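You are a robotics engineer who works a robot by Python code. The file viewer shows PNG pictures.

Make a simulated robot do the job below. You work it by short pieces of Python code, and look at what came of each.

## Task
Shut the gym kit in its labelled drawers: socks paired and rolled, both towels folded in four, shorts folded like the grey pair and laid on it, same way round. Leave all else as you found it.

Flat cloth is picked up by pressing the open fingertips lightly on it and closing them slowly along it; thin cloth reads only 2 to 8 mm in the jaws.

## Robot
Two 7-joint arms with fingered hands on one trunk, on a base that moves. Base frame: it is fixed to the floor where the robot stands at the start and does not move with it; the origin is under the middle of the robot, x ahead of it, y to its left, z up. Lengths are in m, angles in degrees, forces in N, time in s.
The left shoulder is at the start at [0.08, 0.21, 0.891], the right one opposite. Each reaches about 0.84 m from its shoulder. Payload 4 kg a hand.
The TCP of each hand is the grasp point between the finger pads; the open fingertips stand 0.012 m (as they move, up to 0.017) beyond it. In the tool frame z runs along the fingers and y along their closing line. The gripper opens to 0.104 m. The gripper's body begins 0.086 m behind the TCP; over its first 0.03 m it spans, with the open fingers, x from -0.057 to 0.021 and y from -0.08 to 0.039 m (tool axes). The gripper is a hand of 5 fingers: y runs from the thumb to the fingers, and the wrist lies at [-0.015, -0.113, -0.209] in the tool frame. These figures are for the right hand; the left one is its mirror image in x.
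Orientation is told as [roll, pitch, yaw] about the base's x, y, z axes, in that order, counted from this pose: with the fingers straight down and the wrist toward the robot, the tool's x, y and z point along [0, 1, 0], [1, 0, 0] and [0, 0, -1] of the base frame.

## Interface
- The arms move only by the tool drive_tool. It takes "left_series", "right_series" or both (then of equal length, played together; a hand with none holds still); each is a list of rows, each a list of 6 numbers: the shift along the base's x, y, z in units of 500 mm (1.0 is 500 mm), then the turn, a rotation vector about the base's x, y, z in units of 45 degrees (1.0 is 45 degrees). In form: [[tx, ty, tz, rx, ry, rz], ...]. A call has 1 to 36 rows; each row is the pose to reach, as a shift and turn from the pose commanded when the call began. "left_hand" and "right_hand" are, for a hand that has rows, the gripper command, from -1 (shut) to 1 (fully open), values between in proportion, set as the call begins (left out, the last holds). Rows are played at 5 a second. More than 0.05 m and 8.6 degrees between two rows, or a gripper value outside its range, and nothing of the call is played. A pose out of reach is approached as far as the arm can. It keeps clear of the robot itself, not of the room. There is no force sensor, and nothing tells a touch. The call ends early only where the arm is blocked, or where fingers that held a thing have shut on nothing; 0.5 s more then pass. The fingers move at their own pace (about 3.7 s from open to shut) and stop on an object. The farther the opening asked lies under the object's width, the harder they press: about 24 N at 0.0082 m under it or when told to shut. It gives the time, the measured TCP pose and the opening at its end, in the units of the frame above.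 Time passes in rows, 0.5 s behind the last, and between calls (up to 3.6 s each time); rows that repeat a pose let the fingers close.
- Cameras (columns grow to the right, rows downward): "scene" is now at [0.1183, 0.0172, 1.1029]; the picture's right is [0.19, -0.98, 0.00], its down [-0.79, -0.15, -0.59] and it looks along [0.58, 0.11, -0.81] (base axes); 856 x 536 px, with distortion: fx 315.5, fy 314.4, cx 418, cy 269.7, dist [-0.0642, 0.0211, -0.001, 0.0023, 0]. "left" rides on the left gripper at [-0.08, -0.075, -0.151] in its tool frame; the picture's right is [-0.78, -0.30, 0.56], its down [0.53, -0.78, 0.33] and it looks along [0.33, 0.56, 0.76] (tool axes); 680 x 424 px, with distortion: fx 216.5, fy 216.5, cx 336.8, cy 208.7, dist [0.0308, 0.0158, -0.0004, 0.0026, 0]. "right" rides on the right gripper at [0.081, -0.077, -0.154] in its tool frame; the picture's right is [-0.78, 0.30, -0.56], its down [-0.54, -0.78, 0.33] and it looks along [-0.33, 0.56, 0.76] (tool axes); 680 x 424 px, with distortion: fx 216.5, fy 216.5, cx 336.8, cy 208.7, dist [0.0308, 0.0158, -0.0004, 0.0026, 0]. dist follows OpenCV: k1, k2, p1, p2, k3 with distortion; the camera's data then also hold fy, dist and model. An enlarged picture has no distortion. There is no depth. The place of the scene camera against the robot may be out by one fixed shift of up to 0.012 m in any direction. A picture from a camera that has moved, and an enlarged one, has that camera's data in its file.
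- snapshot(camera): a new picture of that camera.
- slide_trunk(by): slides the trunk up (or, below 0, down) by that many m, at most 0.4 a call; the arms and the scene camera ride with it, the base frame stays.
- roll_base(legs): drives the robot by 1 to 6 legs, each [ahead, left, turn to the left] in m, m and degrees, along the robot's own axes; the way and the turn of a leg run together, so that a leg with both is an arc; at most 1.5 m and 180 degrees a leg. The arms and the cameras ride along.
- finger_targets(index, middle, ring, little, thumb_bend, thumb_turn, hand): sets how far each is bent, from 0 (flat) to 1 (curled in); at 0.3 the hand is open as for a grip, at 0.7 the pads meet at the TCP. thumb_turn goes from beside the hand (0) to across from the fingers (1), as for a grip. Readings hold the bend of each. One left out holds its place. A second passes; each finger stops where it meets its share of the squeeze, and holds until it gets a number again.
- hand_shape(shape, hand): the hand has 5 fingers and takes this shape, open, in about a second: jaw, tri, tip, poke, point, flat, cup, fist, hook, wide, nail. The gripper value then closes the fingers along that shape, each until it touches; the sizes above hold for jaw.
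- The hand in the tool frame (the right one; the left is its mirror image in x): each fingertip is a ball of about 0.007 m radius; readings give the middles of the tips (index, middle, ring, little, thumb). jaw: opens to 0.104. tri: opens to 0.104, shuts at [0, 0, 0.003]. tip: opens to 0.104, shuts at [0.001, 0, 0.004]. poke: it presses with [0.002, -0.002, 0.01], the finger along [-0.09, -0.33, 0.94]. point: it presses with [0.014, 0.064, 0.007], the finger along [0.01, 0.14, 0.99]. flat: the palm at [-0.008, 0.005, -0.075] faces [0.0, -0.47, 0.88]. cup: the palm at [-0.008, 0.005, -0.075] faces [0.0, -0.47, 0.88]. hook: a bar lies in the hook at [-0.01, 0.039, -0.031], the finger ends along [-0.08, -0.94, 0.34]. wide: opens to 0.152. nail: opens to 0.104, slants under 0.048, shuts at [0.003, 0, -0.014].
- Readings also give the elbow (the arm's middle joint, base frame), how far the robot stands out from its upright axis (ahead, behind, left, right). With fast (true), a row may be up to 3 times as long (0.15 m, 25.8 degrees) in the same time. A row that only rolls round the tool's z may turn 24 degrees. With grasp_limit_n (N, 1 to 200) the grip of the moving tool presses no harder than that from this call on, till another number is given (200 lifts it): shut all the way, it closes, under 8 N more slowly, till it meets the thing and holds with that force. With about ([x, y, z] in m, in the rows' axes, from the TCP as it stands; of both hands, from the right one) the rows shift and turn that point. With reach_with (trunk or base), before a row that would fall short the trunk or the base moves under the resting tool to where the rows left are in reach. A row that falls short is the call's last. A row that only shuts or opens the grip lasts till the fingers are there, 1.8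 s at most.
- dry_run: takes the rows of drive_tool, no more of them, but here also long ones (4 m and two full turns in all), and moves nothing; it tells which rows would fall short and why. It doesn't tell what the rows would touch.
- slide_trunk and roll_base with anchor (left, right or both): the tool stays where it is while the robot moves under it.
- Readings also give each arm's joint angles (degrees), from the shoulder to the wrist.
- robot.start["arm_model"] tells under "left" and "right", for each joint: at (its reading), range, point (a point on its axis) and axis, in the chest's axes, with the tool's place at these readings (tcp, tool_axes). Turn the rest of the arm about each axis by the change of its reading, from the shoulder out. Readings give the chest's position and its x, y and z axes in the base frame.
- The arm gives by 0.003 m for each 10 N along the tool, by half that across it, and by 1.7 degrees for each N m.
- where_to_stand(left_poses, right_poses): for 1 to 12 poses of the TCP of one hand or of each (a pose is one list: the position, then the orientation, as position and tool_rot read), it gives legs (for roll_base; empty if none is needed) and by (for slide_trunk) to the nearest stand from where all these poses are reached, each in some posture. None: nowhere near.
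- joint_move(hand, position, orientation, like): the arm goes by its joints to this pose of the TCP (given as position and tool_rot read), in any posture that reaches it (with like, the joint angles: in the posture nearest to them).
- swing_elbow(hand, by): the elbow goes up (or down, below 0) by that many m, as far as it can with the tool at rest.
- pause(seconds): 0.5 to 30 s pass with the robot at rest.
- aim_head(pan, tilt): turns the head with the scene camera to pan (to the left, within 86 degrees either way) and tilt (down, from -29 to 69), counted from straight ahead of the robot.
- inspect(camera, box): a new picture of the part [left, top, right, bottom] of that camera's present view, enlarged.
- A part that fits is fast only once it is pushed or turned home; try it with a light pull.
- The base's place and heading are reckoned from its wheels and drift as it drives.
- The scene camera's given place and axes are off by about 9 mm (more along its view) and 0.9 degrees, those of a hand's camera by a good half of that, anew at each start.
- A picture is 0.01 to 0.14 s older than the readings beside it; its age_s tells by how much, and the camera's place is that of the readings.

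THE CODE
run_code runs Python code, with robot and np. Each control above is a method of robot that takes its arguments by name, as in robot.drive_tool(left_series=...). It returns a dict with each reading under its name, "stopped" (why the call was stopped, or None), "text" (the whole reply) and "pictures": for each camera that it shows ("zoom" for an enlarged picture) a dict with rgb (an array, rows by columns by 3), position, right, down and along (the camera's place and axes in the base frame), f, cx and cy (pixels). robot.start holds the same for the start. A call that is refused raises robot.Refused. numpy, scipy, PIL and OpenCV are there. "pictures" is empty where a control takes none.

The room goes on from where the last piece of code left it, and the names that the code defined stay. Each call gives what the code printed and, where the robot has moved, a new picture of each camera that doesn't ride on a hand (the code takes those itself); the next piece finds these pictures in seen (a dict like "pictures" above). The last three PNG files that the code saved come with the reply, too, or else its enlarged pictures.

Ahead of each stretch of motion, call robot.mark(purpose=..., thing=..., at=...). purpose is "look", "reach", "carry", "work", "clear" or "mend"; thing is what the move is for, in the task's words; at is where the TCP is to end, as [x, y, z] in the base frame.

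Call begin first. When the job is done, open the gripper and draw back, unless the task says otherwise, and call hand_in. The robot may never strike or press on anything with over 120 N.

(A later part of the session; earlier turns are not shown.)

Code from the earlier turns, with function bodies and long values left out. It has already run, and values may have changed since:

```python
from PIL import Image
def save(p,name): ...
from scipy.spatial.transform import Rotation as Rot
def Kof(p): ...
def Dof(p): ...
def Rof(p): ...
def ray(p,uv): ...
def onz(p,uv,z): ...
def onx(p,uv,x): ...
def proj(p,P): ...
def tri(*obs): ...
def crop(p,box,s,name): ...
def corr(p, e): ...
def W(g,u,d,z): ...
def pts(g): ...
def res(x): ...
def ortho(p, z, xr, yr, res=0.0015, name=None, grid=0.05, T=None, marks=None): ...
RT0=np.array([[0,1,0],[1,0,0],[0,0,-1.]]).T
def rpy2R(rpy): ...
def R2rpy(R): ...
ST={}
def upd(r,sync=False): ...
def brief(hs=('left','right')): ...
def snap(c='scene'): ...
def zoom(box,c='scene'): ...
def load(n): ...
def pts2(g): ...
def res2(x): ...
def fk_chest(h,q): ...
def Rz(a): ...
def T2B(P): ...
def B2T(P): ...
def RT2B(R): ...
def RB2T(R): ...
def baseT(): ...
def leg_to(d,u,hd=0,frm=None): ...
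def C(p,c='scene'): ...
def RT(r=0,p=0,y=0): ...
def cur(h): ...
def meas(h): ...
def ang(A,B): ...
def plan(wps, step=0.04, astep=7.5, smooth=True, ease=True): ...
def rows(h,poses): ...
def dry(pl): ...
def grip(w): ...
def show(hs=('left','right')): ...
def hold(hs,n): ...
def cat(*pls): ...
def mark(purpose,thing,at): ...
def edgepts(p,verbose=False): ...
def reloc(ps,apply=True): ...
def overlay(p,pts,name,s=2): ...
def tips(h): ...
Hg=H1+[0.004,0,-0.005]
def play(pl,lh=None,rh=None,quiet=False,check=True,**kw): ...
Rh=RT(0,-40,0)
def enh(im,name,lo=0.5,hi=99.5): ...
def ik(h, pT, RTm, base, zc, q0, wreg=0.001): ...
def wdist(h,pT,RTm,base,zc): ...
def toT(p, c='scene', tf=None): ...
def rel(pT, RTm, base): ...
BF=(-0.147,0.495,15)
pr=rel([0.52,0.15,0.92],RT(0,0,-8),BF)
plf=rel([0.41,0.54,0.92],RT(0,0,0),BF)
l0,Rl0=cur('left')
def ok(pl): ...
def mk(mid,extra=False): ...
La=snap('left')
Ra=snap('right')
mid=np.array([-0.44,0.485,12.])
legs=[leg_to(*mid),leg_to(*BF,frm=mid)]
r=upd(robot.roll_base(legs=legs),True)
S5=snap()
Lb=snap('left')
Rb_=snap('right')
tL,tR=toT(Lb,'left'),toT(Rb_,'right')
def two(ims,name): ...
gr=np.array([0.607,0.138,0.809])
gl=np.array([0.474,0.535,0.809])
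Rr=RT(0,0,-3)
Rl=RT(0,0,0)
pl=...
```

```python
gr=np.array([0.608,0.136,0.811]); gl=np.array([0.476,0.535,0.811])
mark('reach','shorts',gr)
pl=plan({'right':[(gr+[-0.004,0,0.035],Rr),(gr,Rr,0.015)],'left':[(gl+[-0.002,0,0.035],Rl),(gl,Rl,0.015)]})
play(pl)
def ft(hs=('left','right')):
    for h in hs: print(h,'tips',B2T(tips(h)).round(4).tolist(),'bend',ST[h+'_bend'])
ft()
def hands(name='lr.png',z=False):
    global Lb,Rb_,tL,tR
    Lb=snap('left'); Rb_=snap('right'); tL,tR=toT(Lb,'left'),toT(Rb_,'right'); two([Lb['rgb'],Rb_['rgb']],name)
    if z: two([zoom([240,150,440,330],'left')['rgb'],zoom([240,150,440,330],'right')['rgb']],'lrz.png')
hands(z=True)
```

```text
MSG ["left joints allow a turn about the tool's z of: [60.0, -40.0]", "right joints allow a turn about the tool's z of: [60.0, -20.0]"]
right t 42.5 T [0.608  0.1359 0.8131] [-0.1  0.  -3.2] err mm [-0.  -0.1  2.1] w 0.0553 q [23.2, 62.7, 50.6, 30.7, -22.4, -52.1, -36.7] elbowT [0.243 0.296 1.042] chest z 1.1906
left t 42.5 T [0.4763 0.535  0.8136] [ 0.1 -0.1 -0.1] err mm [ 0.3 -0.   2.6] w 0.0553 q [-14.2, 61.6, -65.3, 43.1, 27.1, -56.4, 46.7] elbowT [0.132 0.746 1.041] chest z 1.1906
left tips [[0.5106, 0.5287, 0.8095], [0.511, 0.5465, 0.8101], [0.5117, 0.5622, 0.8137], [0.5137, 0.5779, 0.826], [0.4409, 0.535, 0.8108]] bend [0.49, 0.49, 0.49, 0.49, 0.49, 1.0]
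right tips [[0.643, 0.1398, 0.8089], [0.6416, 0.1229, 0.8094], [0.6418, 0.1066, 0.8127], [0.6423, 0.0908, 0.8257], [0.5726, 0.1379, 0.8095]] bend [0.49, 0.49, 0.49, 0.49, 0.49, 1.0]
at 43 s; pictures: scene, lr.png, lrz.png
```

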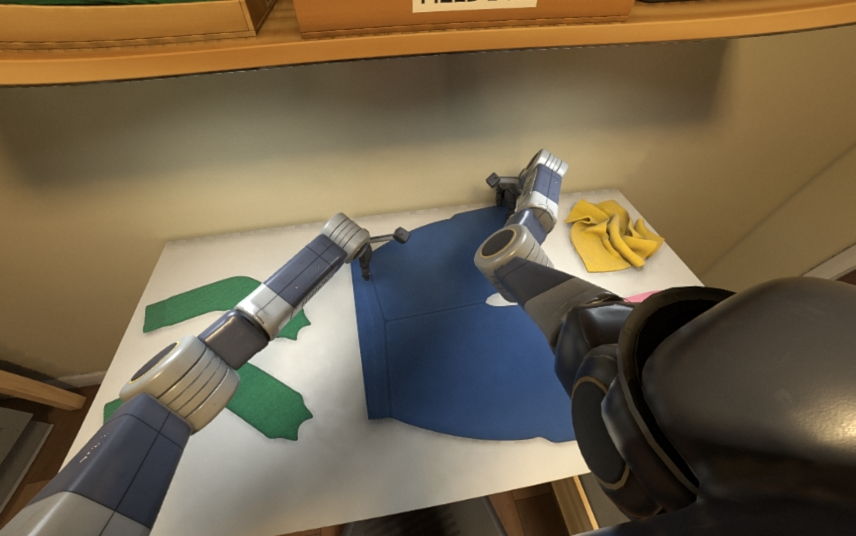

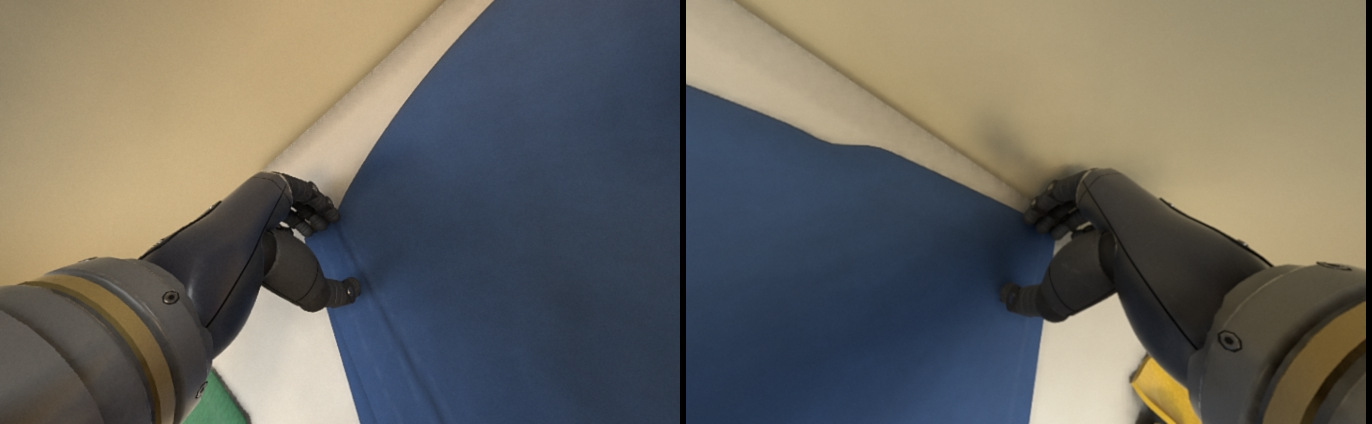

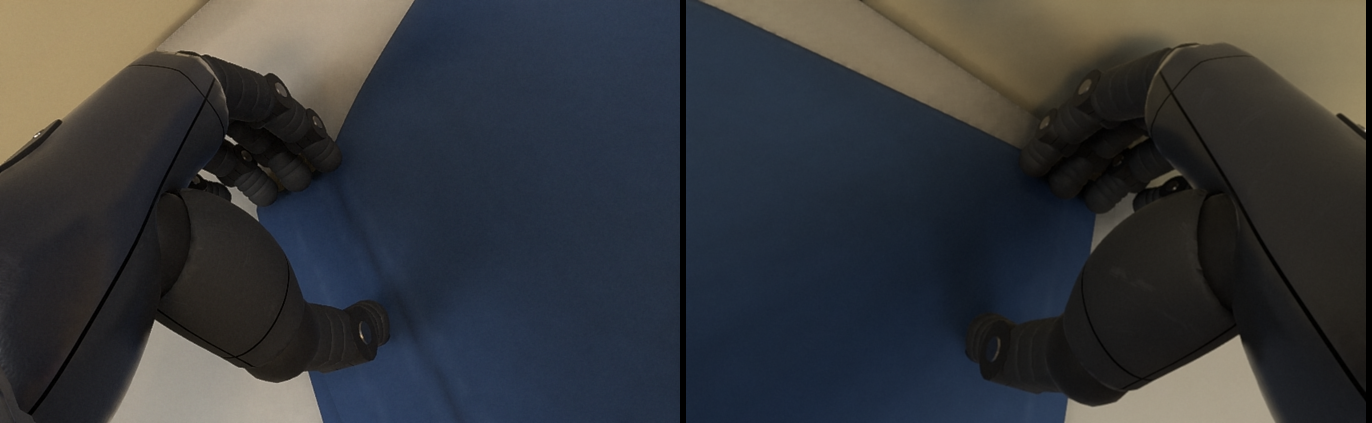

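```python
def pinch(shift,n=10,tail=2,**kw):
    # shift: {hand: xyz shift of the TCP while the fingers close}
    pl={}
    for h,s in shift.items():
        p,R=cur(h); pl[h]=[(p+np.array(s)*min(1,(i+1)/n),R) for i in range(n+tail)]
    play(pl,lh=0.0 if 'left' in shift else None,rh=0.0 if 'right' in shift else None,**kw)
pinch({'right':[-0.02,0.001,0.0003],'left':[-0.02,0,0.0006]})
ft(); hands(z=True)
```

```text
MSG ["left joints allow a turn about the tool's z of: [70.0, -50.0]", "right joints allow a turn about the tool's z of: [70.0, -30.0]"]
right t 45.4 T [0.5888 0.1374 0.8144] [ 0.   0.  -3.2] err mm [0.8 0.4 3.1] w 0.0 q [19.5, 59.6, 53.7, 39.7, -21.3, -55.9, -39.9] elbowT [0.236 0.314 1.029] chest z 1.1912
left t 45.4 T [0.4566 0.5334 0.8153] [-0.1 -0.2 -0.1] err mm [ 0.6 -1.6  3.7] w 0.0 q [-11.3, 59.2, -66.2, 50.3, 24.7, -59.7, 49.3] elbowT [0.124 0.758 1.031] chest z 1.1912
left tips [[0.4594, 0.5263, 0.8114], [0.461, 0.5429, 0.8104], [0.4572, 0.5611, 0.8137], [0.459, 0.5753, 0.8266], [0.4434, 0.5333, 0.8122]] bend [0.69, 0.7, 0.71, 0.72, 0.68, 1.0]
right tips [[0.5909, 0.1434, 0.8103], [0.5915, 0.1261, 0.8102], [0.5869, 0.1095, 0.8141], [0.5885, 0.0955, 0.826], [0.5737, 0.1393, 0.811]] bend [0.7, 0.71, 0.72, 0.72, 0.67, 1.0]
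at 46 s; pictures: scene, lr.png, lrz.png
```

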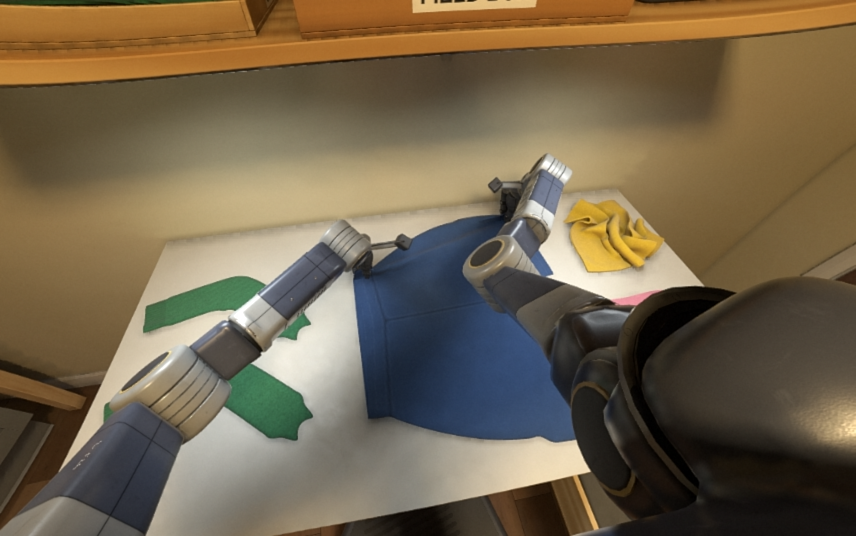

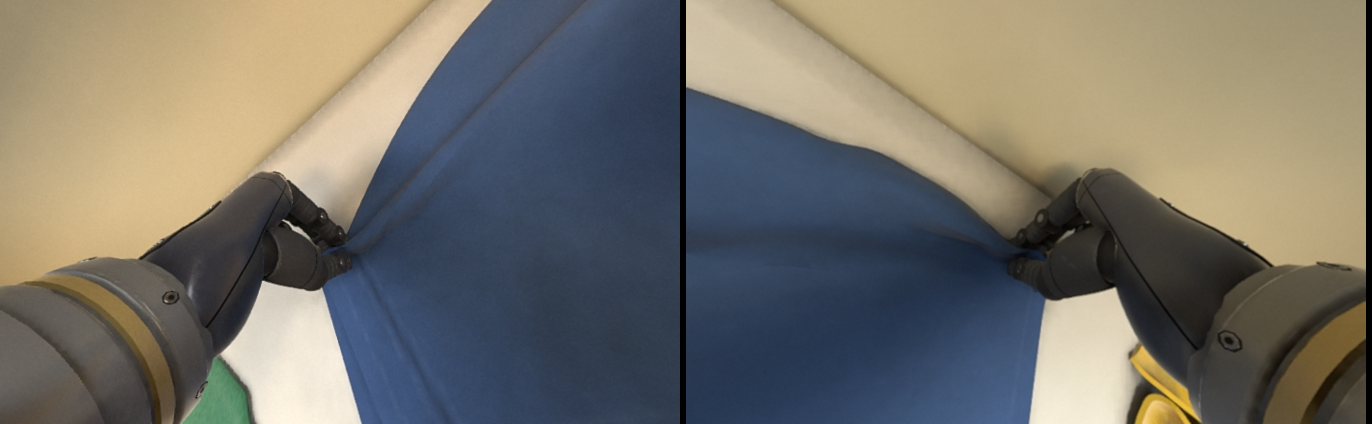

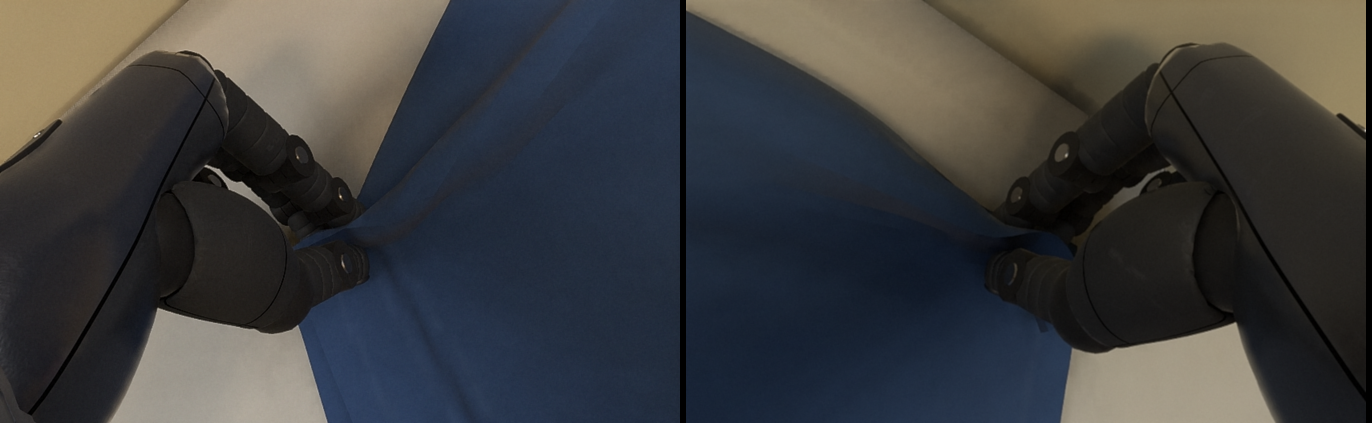

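```python
def mirror(P,a,b):
    a=np.array(a,float);t=np.array(b,float)-a;t/=np.linalg.norm(t);v=np.array(P[:2])-a;return a+2*(v@t)*t-v
ax=((0.3125,0.56),(0.336,0.08))
er=mirror([0.583,0.138],*ax); el=mirror([0.451,0.533],*ax); print(er,el)
WR=[([0.545,0.136,0.87],Rr,0.025),([0.42,0.130,0.93],Rr),([0.25,0.122,0.93],Rr),([0.14,0.117,0.88],Rr),([er[0]+0.012,er[1],0.835],Rr,0.02)]
WL=[([0.435,0.532,0.85],Rl),([0.365,0.529,0.885],Rl),([0.27,0.525,0.885],Rl),([0.21,0.522,0.86],Rl),([el[0]+0.012,el[1],0.835],Rl)]
print(ok(plan({'right':WR,'left':WL},step=0.03)))
mark('work','shorts',WR[-1][0])
play(plan({'right':WR[:2],'left':WL[:2]},step=0.03))
hands()
```

```text
[0.0845 0.1136] [0.1773 0.5196]
22 rows: every row is in reach
MSG ["left joints allow a turn about the tool's z of: [130.0, -100.0]", "right joints allow a turn about the tool's z of: [190.0, -140.0]"]
right t 48.8 T [0.4195 0.1308 0.9302] [-0.1  0.1 -3.2] err mm [-0.5  0.8  0.2] w 0.0 q [7.7, 50.2, 57.8, 94.5, -15.0, -96.1, -51.5] elbowT [0.202 0.364 0.991] chest z 1.1913
left t 48.8 T [0.3649 0.5286 0.8849] [ 0.1  0.1 -0.1] err mm [-0.1 -0.4 -0.1] w 0.0 q [-1.8, 56.1, -68.8, 81.9, 21.5, -82.0, 56.4] elbowT [0.107 0.798 1.018] chest z 1.1913
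at 49 s; pictures: scene, lr.png
```

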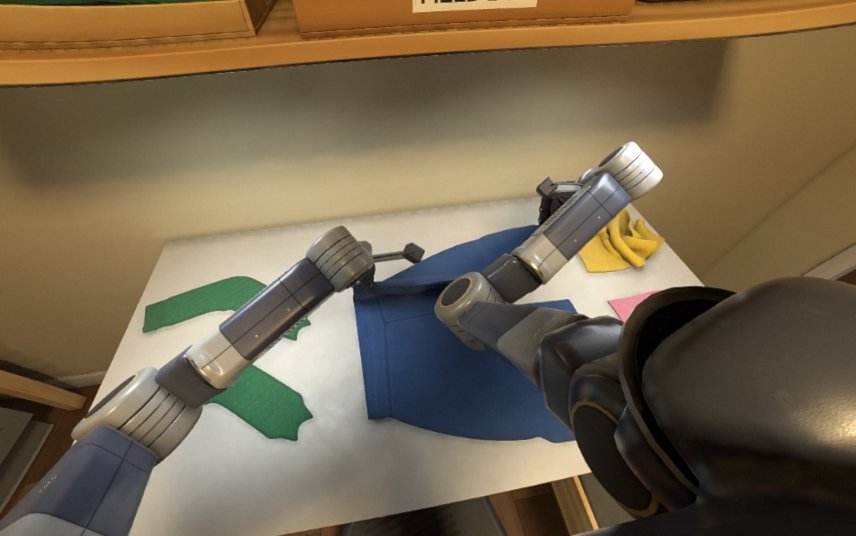

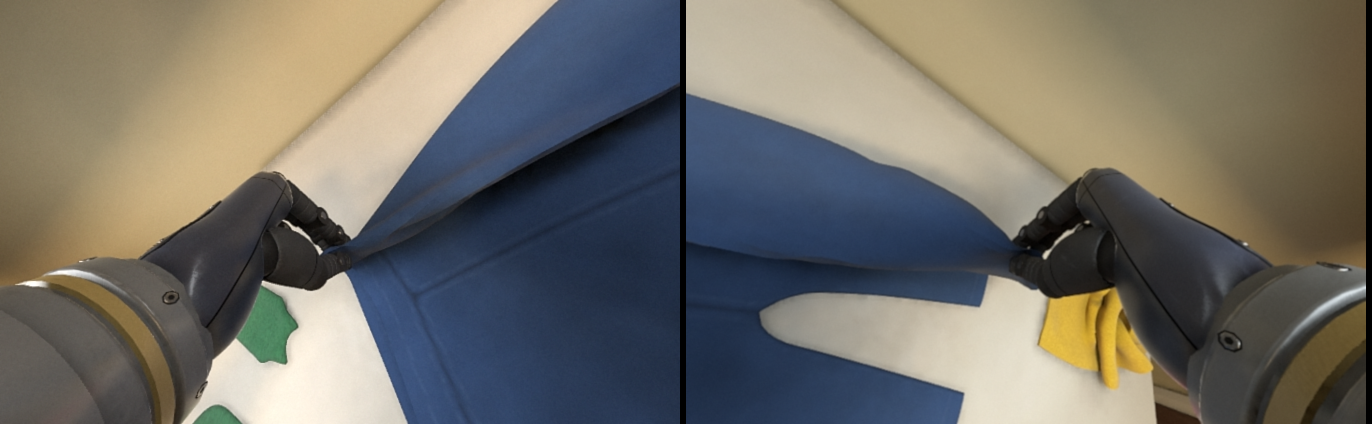

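```python
for pit in (-30,-20,-10,0):
    WR2=[([0.25,0.124,0.93],RT(0,pit*0.5,-3)),([0.14,0.119,0.88],RT(0,pit*0.9,-3)),([er[0]+0.012,er[1]+0.002,0.835],RT(0,pit,-3),0.02)]
    WL2=[([0.27,0.525,0.885],RT(0,pit*0.5,0)),([0.21,0.522,0.86],RT(0,pit*0.9,0)),([el[0]+0.012,el[1],0.835],RT(0,pit,0))]
    pl=plan({'right':WR2,'left':WL2},step=0.03); print(pit,ok(pl))
```

```text
-30 14 rows: every row is in reach
-20 14 rows: every row is in reach
-10 14 rows: every row is in reach
0 14 rows: every row is in reach
at 49 s; pictures: scene
```

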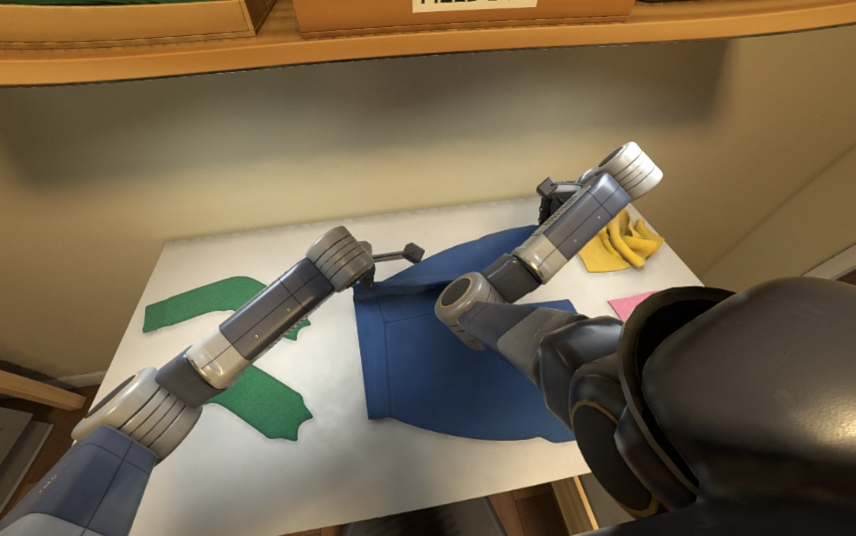

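```python
pit=-30
WR2=[([0.25,0.124,0.93],RT(0,pit*0.5,-3)),([0.14,0.119,0.88],RT(0,pit*0.9,-3)),([er[0]+0.012,er[1]+0.002,0.835],RT(0,pit,-3),0.02)]
WL2=[([0.27,0.525,0.885],RT(0,pit*0.5,0)),([0.21,0.522,0.86],RT(0,pit*0.9,0)),([el[0]+0.012,el[1],0.835],RT(0,pit,0))]
play(plan({'right':WR2,'left':WL2},step=0.03))
hands(); S=snap(); ortho(toT(S),0.803,(-0.1,0.6),(-0.1,0.8),res=0.001,name='o.png');
```

```text
MSG ["left joints allow a turn about the tool's z of: [120.0, -60.0]", "right joints allow a turn about the tool's z of: [70.0, -170.0]"]
right t 53.3 T [0.0958 0.1165 0.8353] [  0.1 -30.1  -2.8] err mm [-0.7  0.9  0.3] w 0.0 q [50.3, -24.9, 58.0, 107.3, 88.0, -88.2, -85.6] elbowT [-0.119  0.41   0.924] chest z 1.1913
left t 53.3 T [0.1888 0.5203 0.835 ] [ -0.  -29.8  -0.2] err mm [-0.5  0.7 -0. ] w 0.0 q [18.9, 33.9, -122.4, 108.6, -38.7, -91.9, 92.0] elbowT [0.009 0.835 0.948] chest z 1.1913
at 53 s; pictures: scene, lr.png, o.png
```

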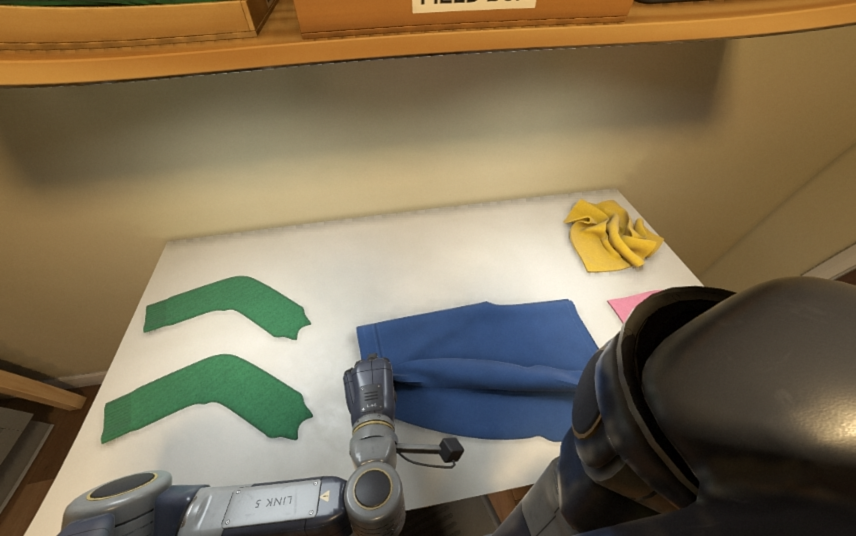

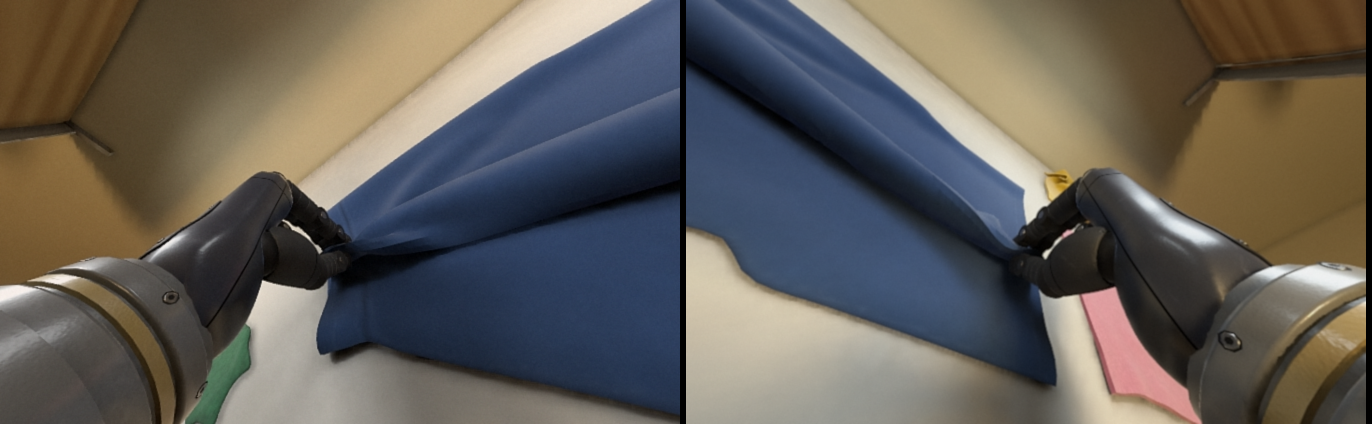

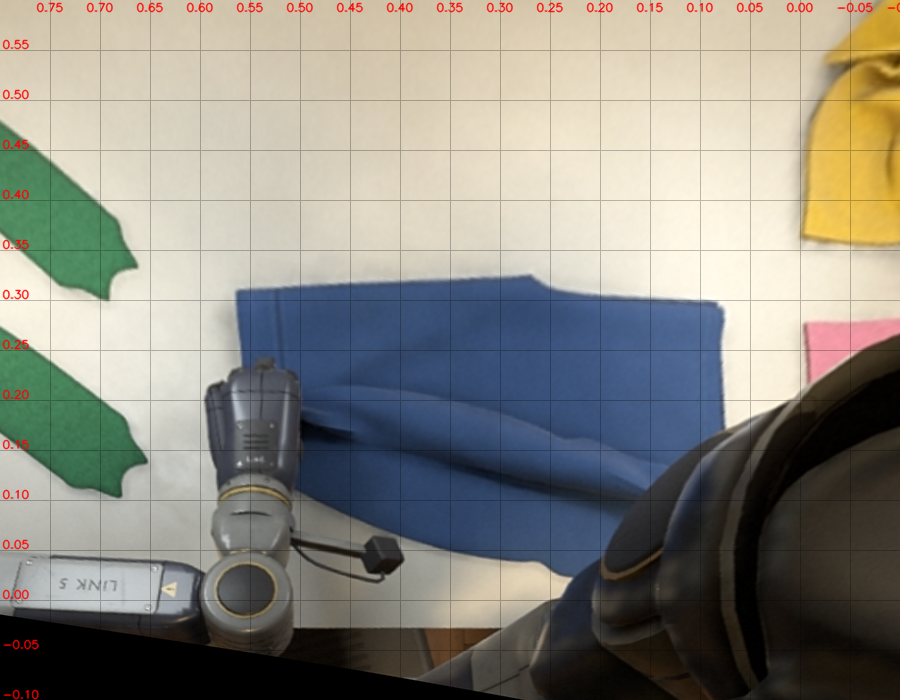

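```python
mark('clear','shorts',WR2[-1][0])
pr_,Rr_=cur('right'); pl_,Rl_=cur('left')
play(plan({'right':[(pr_+[-0.012,0,-0.003],RT(0,-22,-3))],'left':[(pl_+[-0.012,0,-0.003],RT(0,-22,0))]},step=0.0025,ease=False),lh=0.036,rh=0.036)
hands(); S=snap(); ortho(toT(S),0.803,(-0.1,0.6),(-0.1,0.8),res=0.001,name='o.png');
```

```text
MSG ["left joints allow a turn about the tool's z of: [120.0, -50.0]", "right joints allow a turn about the tool's z of: [60.0, -170.0]"]
right t 54.9 T [0.0835 0.1155 0.8321] [  0.1 -22.1  -2.9] err mm [-1.  -0.1  0.1] w 0.0361 q [46.7, -25.1, 61.2, 111.2, 80.8, -89.2, -80.2] elbowT [-0.124  0.404  0.924] chest z 1.1914
left t 54.9 T [0.1768 0.5199 0.8323] [ -0.1 -22.2  -0.2] err mm [-0.5  0.3  0.3] w 0.0376 q [19.6, 32.5, -118.3, 111.7, -30.9, -92.0, 86.3] elbowT [0.001 0.834 0.944] chest z 1.1914
at 55 s; pictures: scene, lr.png, o.png
```

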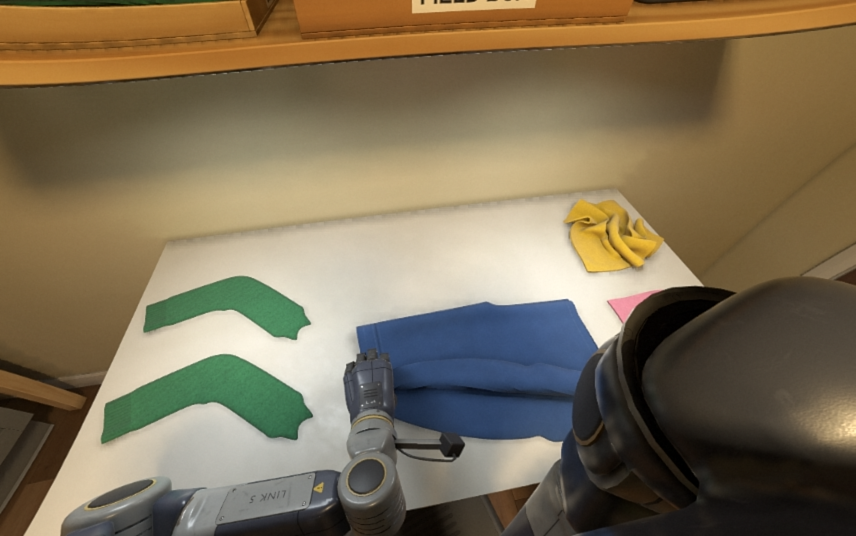

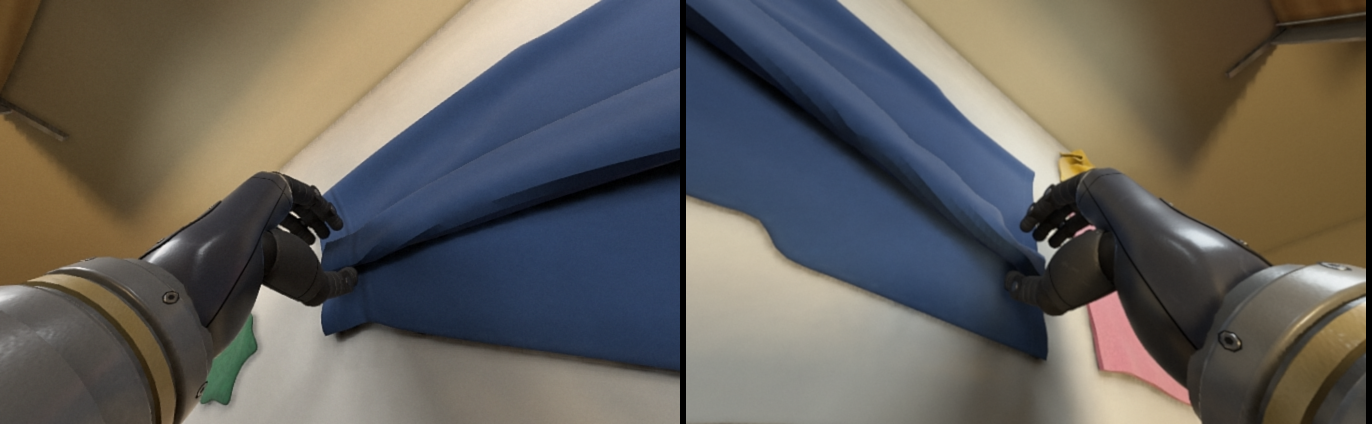

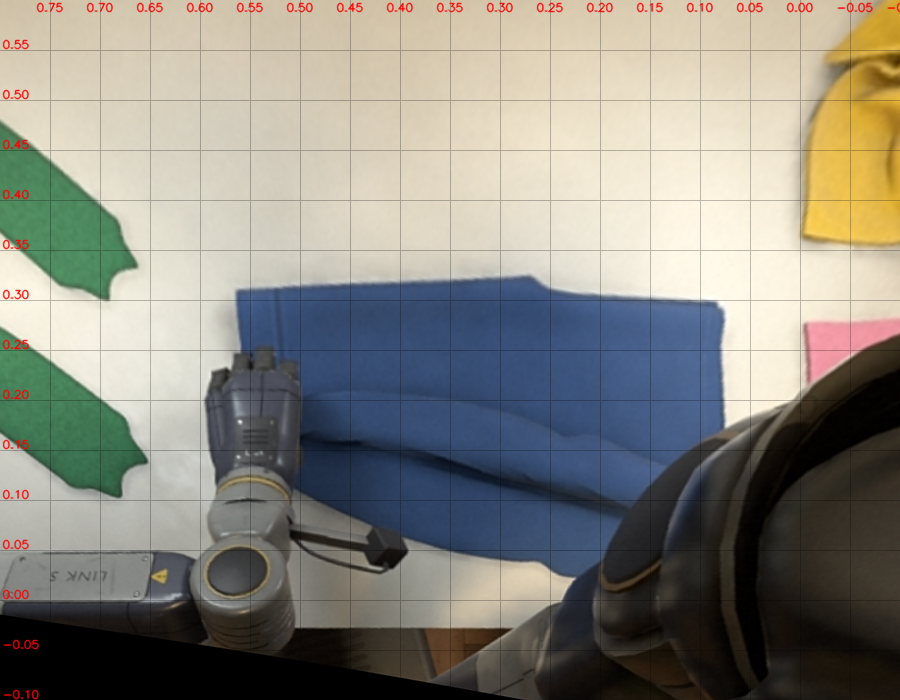

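```python
def gam(im,g=0.6): return np.clip((np.asarray(im)/255.)**g*255*1.15,0,255).astype(np.uint8)
zl=zoom([280,160,480,340],'left'); zr=zoom([200,160,400,340],'right'); two([gam(zl['rgb']),gam(zr['rgb'])],'lrz.png')
zs=zoom([340,280,620,460]); Image.fromarray(gam(zs['rgb'])).save('z.png'); ft()
```

```text
left tips [[0.2019, 0.5144, 0.8379], [0.2015, 0.5312, 0.8379], [0.2004, 0.5468, 0.8418], [0.1982, 0.5628, 0.8539], [0.1527, 0.5191, 0.8193]] bend [0.57, 0.56, 0.56, 0.56, 0.56, 1.0]
right tips [[0.1082, 0.1201, 0.8385], [0.1073, 0.1025, 0.8374], [0.1059, 0.0871, 0.8415], [0.1023, 0.0726, 0.8534], [0.0608, 0.1168, 0.8197]] bend [0.56, 0.56, 0.56, 0.57, 0.56, 1.0]
at 55 s; pictures: lrz.png, z.png
```

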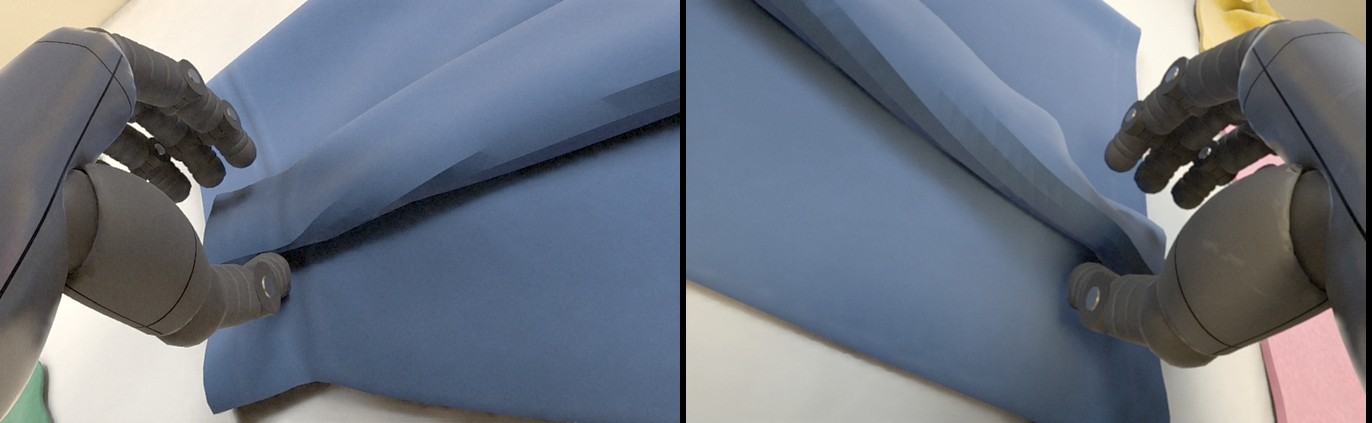

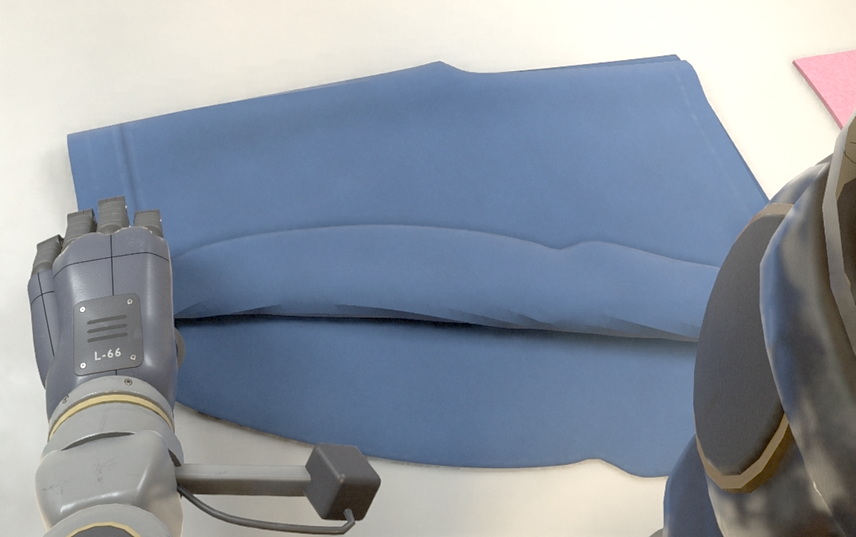

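```python
pr_,Rr_=cur('right'); pl_,Rl_=cur('left')
Ry=RT(0,0,-80)
WL=[(pl_+[0.005,0,0.035],RT(0,-15,-8)),([0.225,0.42,0.865],RT(0,0,-55)),([0.232,0.35,0.845],Ry),([0.228,0.35,0.819],Ry,0.015),([0.13,0.342,0.819],Ry,0.02),([0.04,0.335,0.819],Ry,0.02),([0.035,0.335,0.87],Ry)]
for pit,dd in ((0,0.01),(-8,0.02),(-15,0.03)):
    Rq=RT(0,pit,-3)
    WR=[(pr_,Rr_),(pr_+[0.01,0,0],RT(0,-12,-3)),([0.095,0.115,0.826],Rq),([0.095,0.115,0.822],Rq),([0.055,0.112,0.822],Rq),([dd,0.11,0.822],Rq),([dd,0.10,0.87],RT(0,pit-10,-3))]
    print(pit,ok(plan({'left':WL,'right':WR})))
```

```text
0 25 rows: every row is in reach
-8 25 rows: every row is in reach
-15 25 rows: every row is in reach
at 55 s; pictures: scene
```

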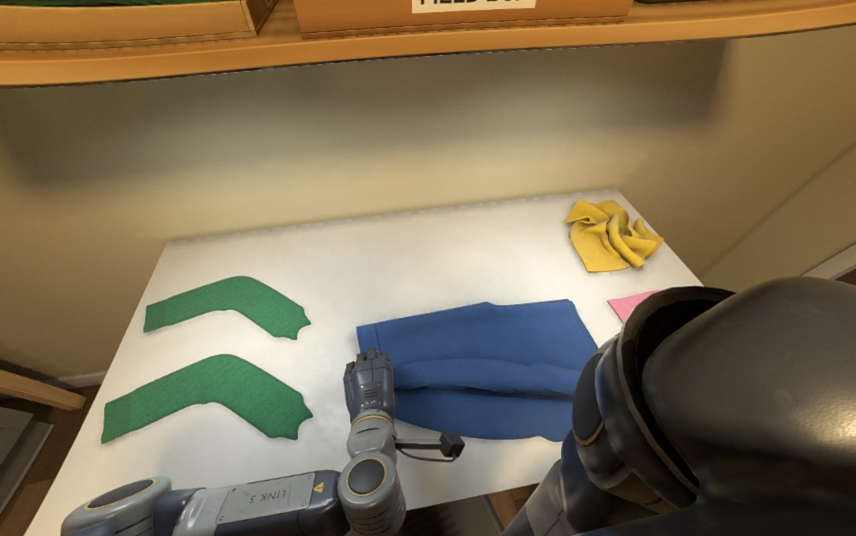

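```python
tz=toT(zr,'right'); print([onz(tz,uv,0.814).round(3) for uv in [(464,228),(464,270),(380,150)]])
WL=[(pl_+[0.005,0,0.035],RT(0,-15,-8)),([0.225,0.42,0.865],RT(0,0,-55)),([0.232,0.35,0.845],Ry),([0.228,0.35,0.819],Ry,0.015),([0.14,0.343,0.819],Ry,0.02),([0.058,0.336,0.819],Ry,0.02),([0.065,0.345,0.87],Ry)]
Rq=RT(0,0,-3)
WR=[(pr_+[0.004,0,0.002],RT(0,-18,-3)),(pr_+[0.012,0,0.002],RT(0,-8,-3)),([0.097,0.118,0.828],Rq),([0.095,0.118,0.820],Rq),([0.045,0.114,0.820],Rq),([0.0,0.11,0.820],Rq),([0.0,0.09,0.87],RT(0,-10,-3))]
pl=plan({'left':WL,'right':WR}); print(ok(pl))
mark('mend','shorts',WL[-1][0])
play(pl,lh=0.06,rh=0.07)
hands(); S=snap(); ortho(toT(S),0.805,(-0.1,0.6),(-0.1,0.8),res=0.001,name='o.png');
```

```text
[array([0.101, 0.081, 0.814]), array([0.079, 0.082, 0.814]), array([0.118, 0.129, 0.814])]
24 rows: every row is in reach
MSG ["left joints allow a turn about the tool's z of: [180.0, -50.0]", "right joints allow a turn about the tool's z of: [140.0, -120.0]"]
left t 60.7 T [0.0643 0.3447 0.8699] [ -0.3  -0.1 -79.9] err mm [-0.7 -0.3 -0.1] w 0.0578 q [-13.6, 58.7, -90.6, 103.3, 45.6, -61.6, 23.1] elbowT [0.129 0.749 1.036] chest z 1.1914
right t 60.7 T [-0.0003  0.0912  0.8697] [ -0.3 -10.1  -2.9] err mm [-0.3  1.2 -0.3] w 0.0696 q [22.8, -27.1, 96.5, 112.6, 78.8, -104.9, -72.8] elbowT [-0.148  0.355  0.923] chest z 1.1914
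at 61 s; pictures: scene, lr.png, o.png
```

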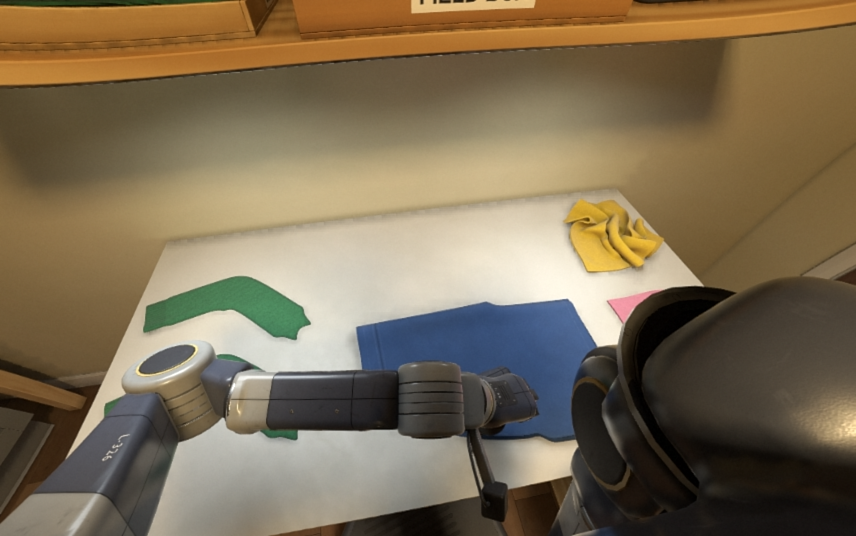

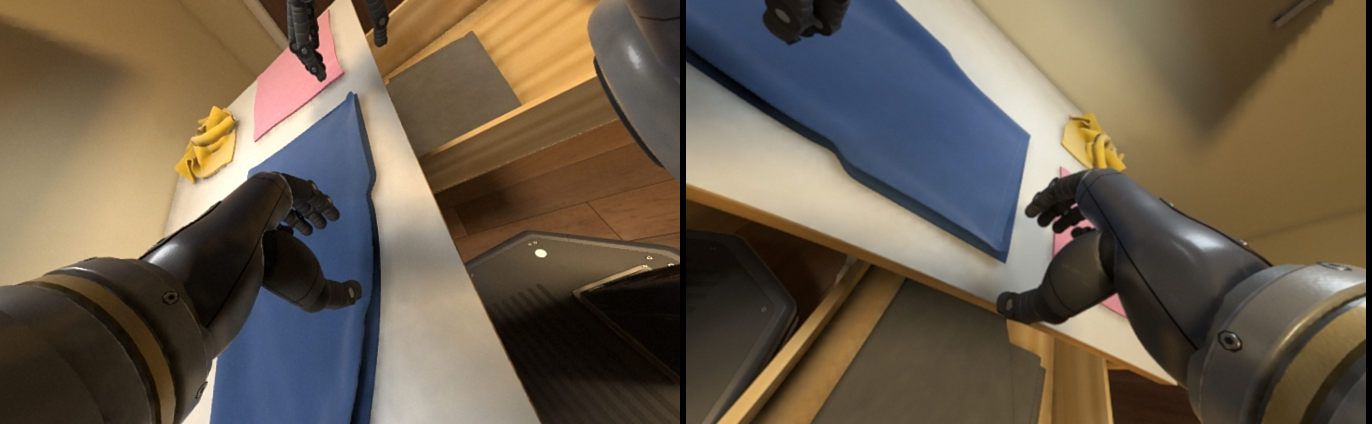

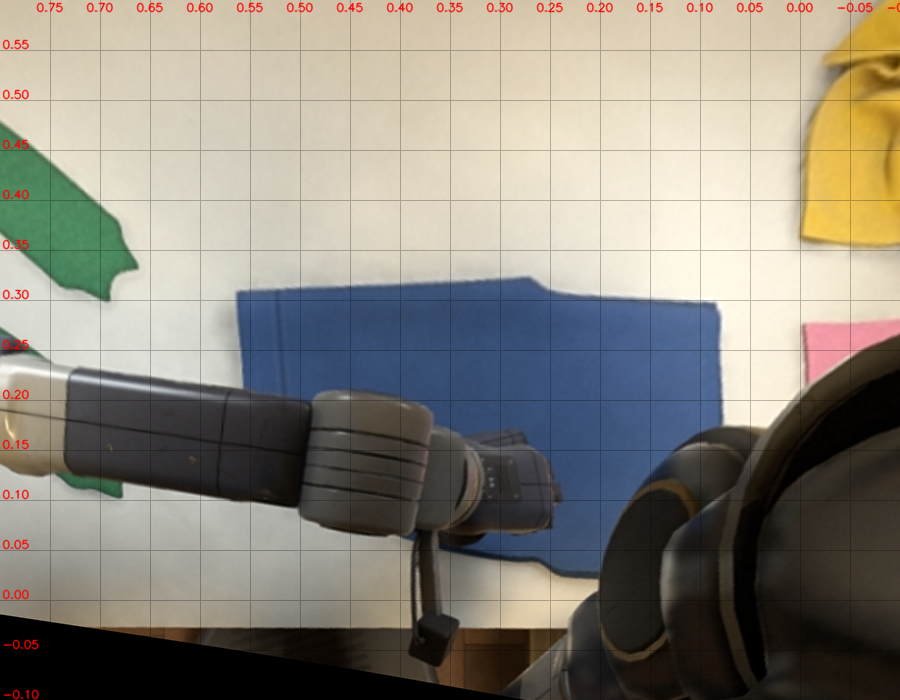

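```python
b=baseT()
for uv in [(573,293),(678,266),(527,231),(470,268)]:
    P=onz(tL,uv,0.16); print(uv,(Rz(-np.radians(b[2]))@(P-[b[0],b[1],0])).round(3))
def RH(yaw,pitch=0,roll=0): return Rz(np.radians(yaw))@Rot.from_euler('y',pitch,degrees=True).as_matrix()@Rot.from_euler('x',roll,degrees=True).as_matrix()@RT0
def camp(h,p,R): return np.array(p)+R@np.array([-0.08 if h=='left' else 0.081,-0.076,-0.152])
def wrist(h,p,R): return np.array(p)+R@np.array([0.015 if h=='left' else -0.015,-0.113,-0.209])
gl=np.array([0.292,0.517,0.812]); gr=np.array([0.14,0.515,0.812]); Rl=RH(-95,0,-6); Rr=RH(-68,0,6)
print(camp('left',gl,Rl),camp('right',gr,Rr),wrist('left',gl,Rl),wrist('right',gr,Rr))
for base in [(-0.25,0.58,-25),(-0.25,0.62,-35),(-0.27,0.55,-20)]:
    print(base,ik('left',gl,Rl,base,1.19,[-13,58,-90,100,45,-60,23]),ik('right',gr,Rr,base,1.19,[-20,55,60,85,-20,-85,-40]))
```

```text
(573, 293) [-0.076 -0.077  0.16 ]
(678, 266) [-0.253 -0.06   0.16 ]
(527, 231) [-0.119 -0.251  0.16 ]
(470, 268) [ 0.077 -0.235  0.16 ]
[0.2352 0.5983 0.9715] [0.1715 0.6097 0.9716] [0.3385 0.6264 1.0183] [0.0636 0.606  1.0183]
(-0.25, 0.58, -25) (array([ 44.,  50., -68.,  68.,  80., -76., -57.]), 0.0, array([0.117, 0.829, 0.994])) (array([-86.,  34.,  38.,  76., -58., -97.,  87.]), 0.0, array([-0.203,  0.498,  0.933]))
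(-0.25, 0.62, -35) (array([ 56.,  48., -70.,  74.,  78., -75., -53.]), 0.0, array([0.133, 0.844, 0.986])) (array([-87.,  35.,  36.,  74., -57., -92.,  81.]), 0.0, array([-0.216,  0.535,  0.935]))
(-0.27, 0.55, -20) (array([ 37.,  53., -63.,  59.,  81., -78., -63.]), 0.0, array([0.096, 0.804, 1.004])) (array([-83.,  38.,  38.,  70., -60., -97.,  91.]), 0.0, array([-0.2  ,  0.483,  0.943]))
at 61 s; pictures: none, as the robot has not moved
```

```python
mark('reach','shorts waistband',gl)
r=upd(robot.roll_base(legs=[leg_to(-0.26,0.58,-25)]),True); print(r['stopped'])
upd(robot.aim_head(pan=8,tilt=56),True)
S=snap(); reloc(S); print(baseT()); show()
ortho(toT(S),0.805,(-0.1,0.6),(-0.1,0.8),res=0.001,name='o.png');
```

```text
None
reloc shift mm [4.3 2.4] deg 0.3 {'F': (40, -0.0), 'R': (22, -0.7), 'L': (24, 4.0)} mad 0.36
[ -0.2647   0.5814 -25.2883]
left t 65.1 T [-0.1981  0.3246  0.8701] [  -0.3   -0.1 -120.2] err mm [0. 0. 0.] w 0.0578 q [-13.5, 58.7, -90.6, 103.4, 45.7, -61.6, 23.1] elbowT [0.113 0.593 1.036] chest z 1.1911
right t 65.1 T [-0.4122  0.173   0.8697] [ -0.2 -10.1 -43.2] err mm [0. 0. 0.] w 0.0696 q [21.8, -24.3, 99.3, 112.6, 76.8, -107.7, -73.3] elbowT [-0.347  0.458  0.916] chest z 1.1911
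at 65 s; pictures: scene, o.png
```

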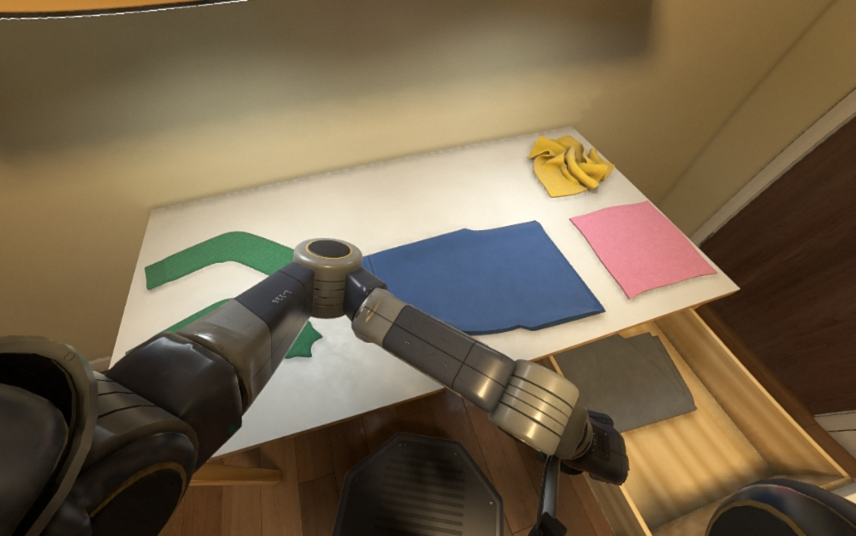

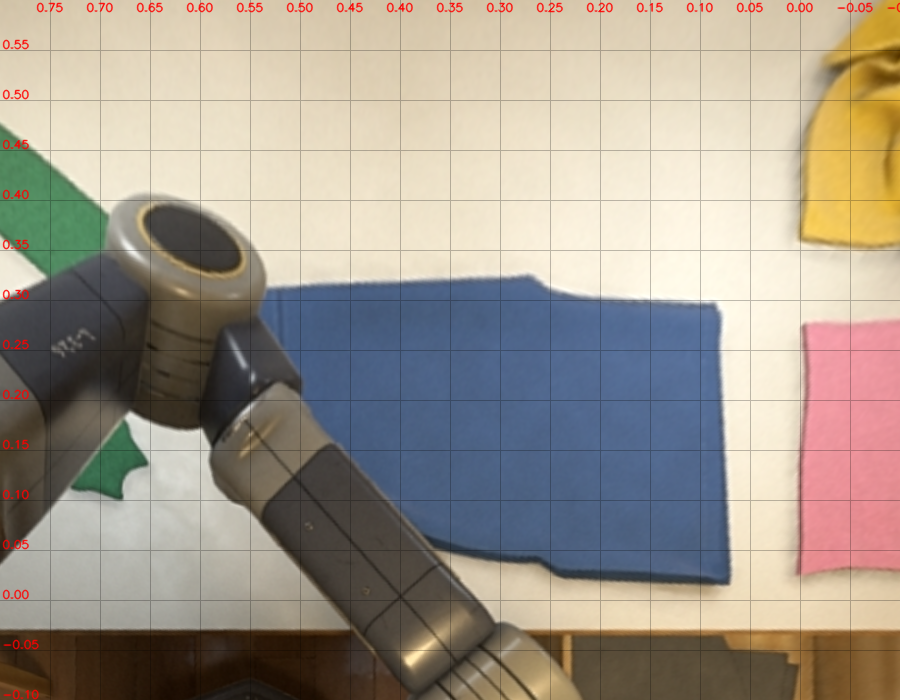

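```python
up=np.array([0,0,0.05])
pl=plan({'left':[([0.05,0.42,0.90],RH(-108)),([0.22,0.50,0.89],RH(-98,0,-4)),(gl+up,Rl),(gl,Rl)],
         'right':[([-0.25,0.16,0.90],RH(-45,-15)),([-0.02,0.33,0.89],RH(-55,-8,3)),(gr+up,Rr),(gr,Rr)]})
print(ok(pl))
b=baseT()
for q0 in ([0,55,-70,80,30,-90,60],[10,70,-90,80,0,-90,90],[-30,60,-50,80,-30,-90,110],[-30,75,-80,80,-30,-90,140]):
    print(ik('right',gr+up,Rr,b,1.19,q0),ik('right',gr,Rr,b,1.19,q0))
```

```text
24 rows: right hand would fall short: row 10, 11, 12, 13, 14, 15, 16, 17, 18, 19, 20, 21, 22, 23, 24 (row 10: the arm would meet the robot's body; short by 0.02 m and 1.0 degrees; the last pose is in reach with the trunk moved by 0.1 m; wi
(array([ -53.,   36.,  -12.,   77.,  -33., -114.,   94.]), 0.0, array([-0.14 ,  0.429,  0.936])) (array([ -25.,   47.,  -67.,   72.,    9., -112.,  123.]), 0.0, array([-0.068,  0.339,  0.981]))
(array([ -21.,   64.,  -83.,   77.,   33., -114.,  134.]), 0.0, array([-0.017,  0.317,  1.057])) (array([ -24.,   51.,  -73.,   72.,   15., -111.,  127.]), 0.0, array([-0.055,  0.331,  0.996]))
(array([ -53.,   36.,  -12.,   77.,  -33., -114.,   94.]), 0.0, array([-0.14 ,  0.429,  0.936])) (array([ -35.,   38.,  -43.,   72.,  -12., -112.,  111.]), 0.0, array([-0.111,  0.373,  0.944]))
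(array([ -21.,   64.,  -83.,   77.,   33., -114.,  134.]), 0.0, array([-0.017,  0.317,  1.057])) (array([ -25.,   47.,  -66.,   72.,    8., -112.,  123.]), 0.0, array([-0.069,  0.339,  0.981]))
at 65 s; pictures: scene
```

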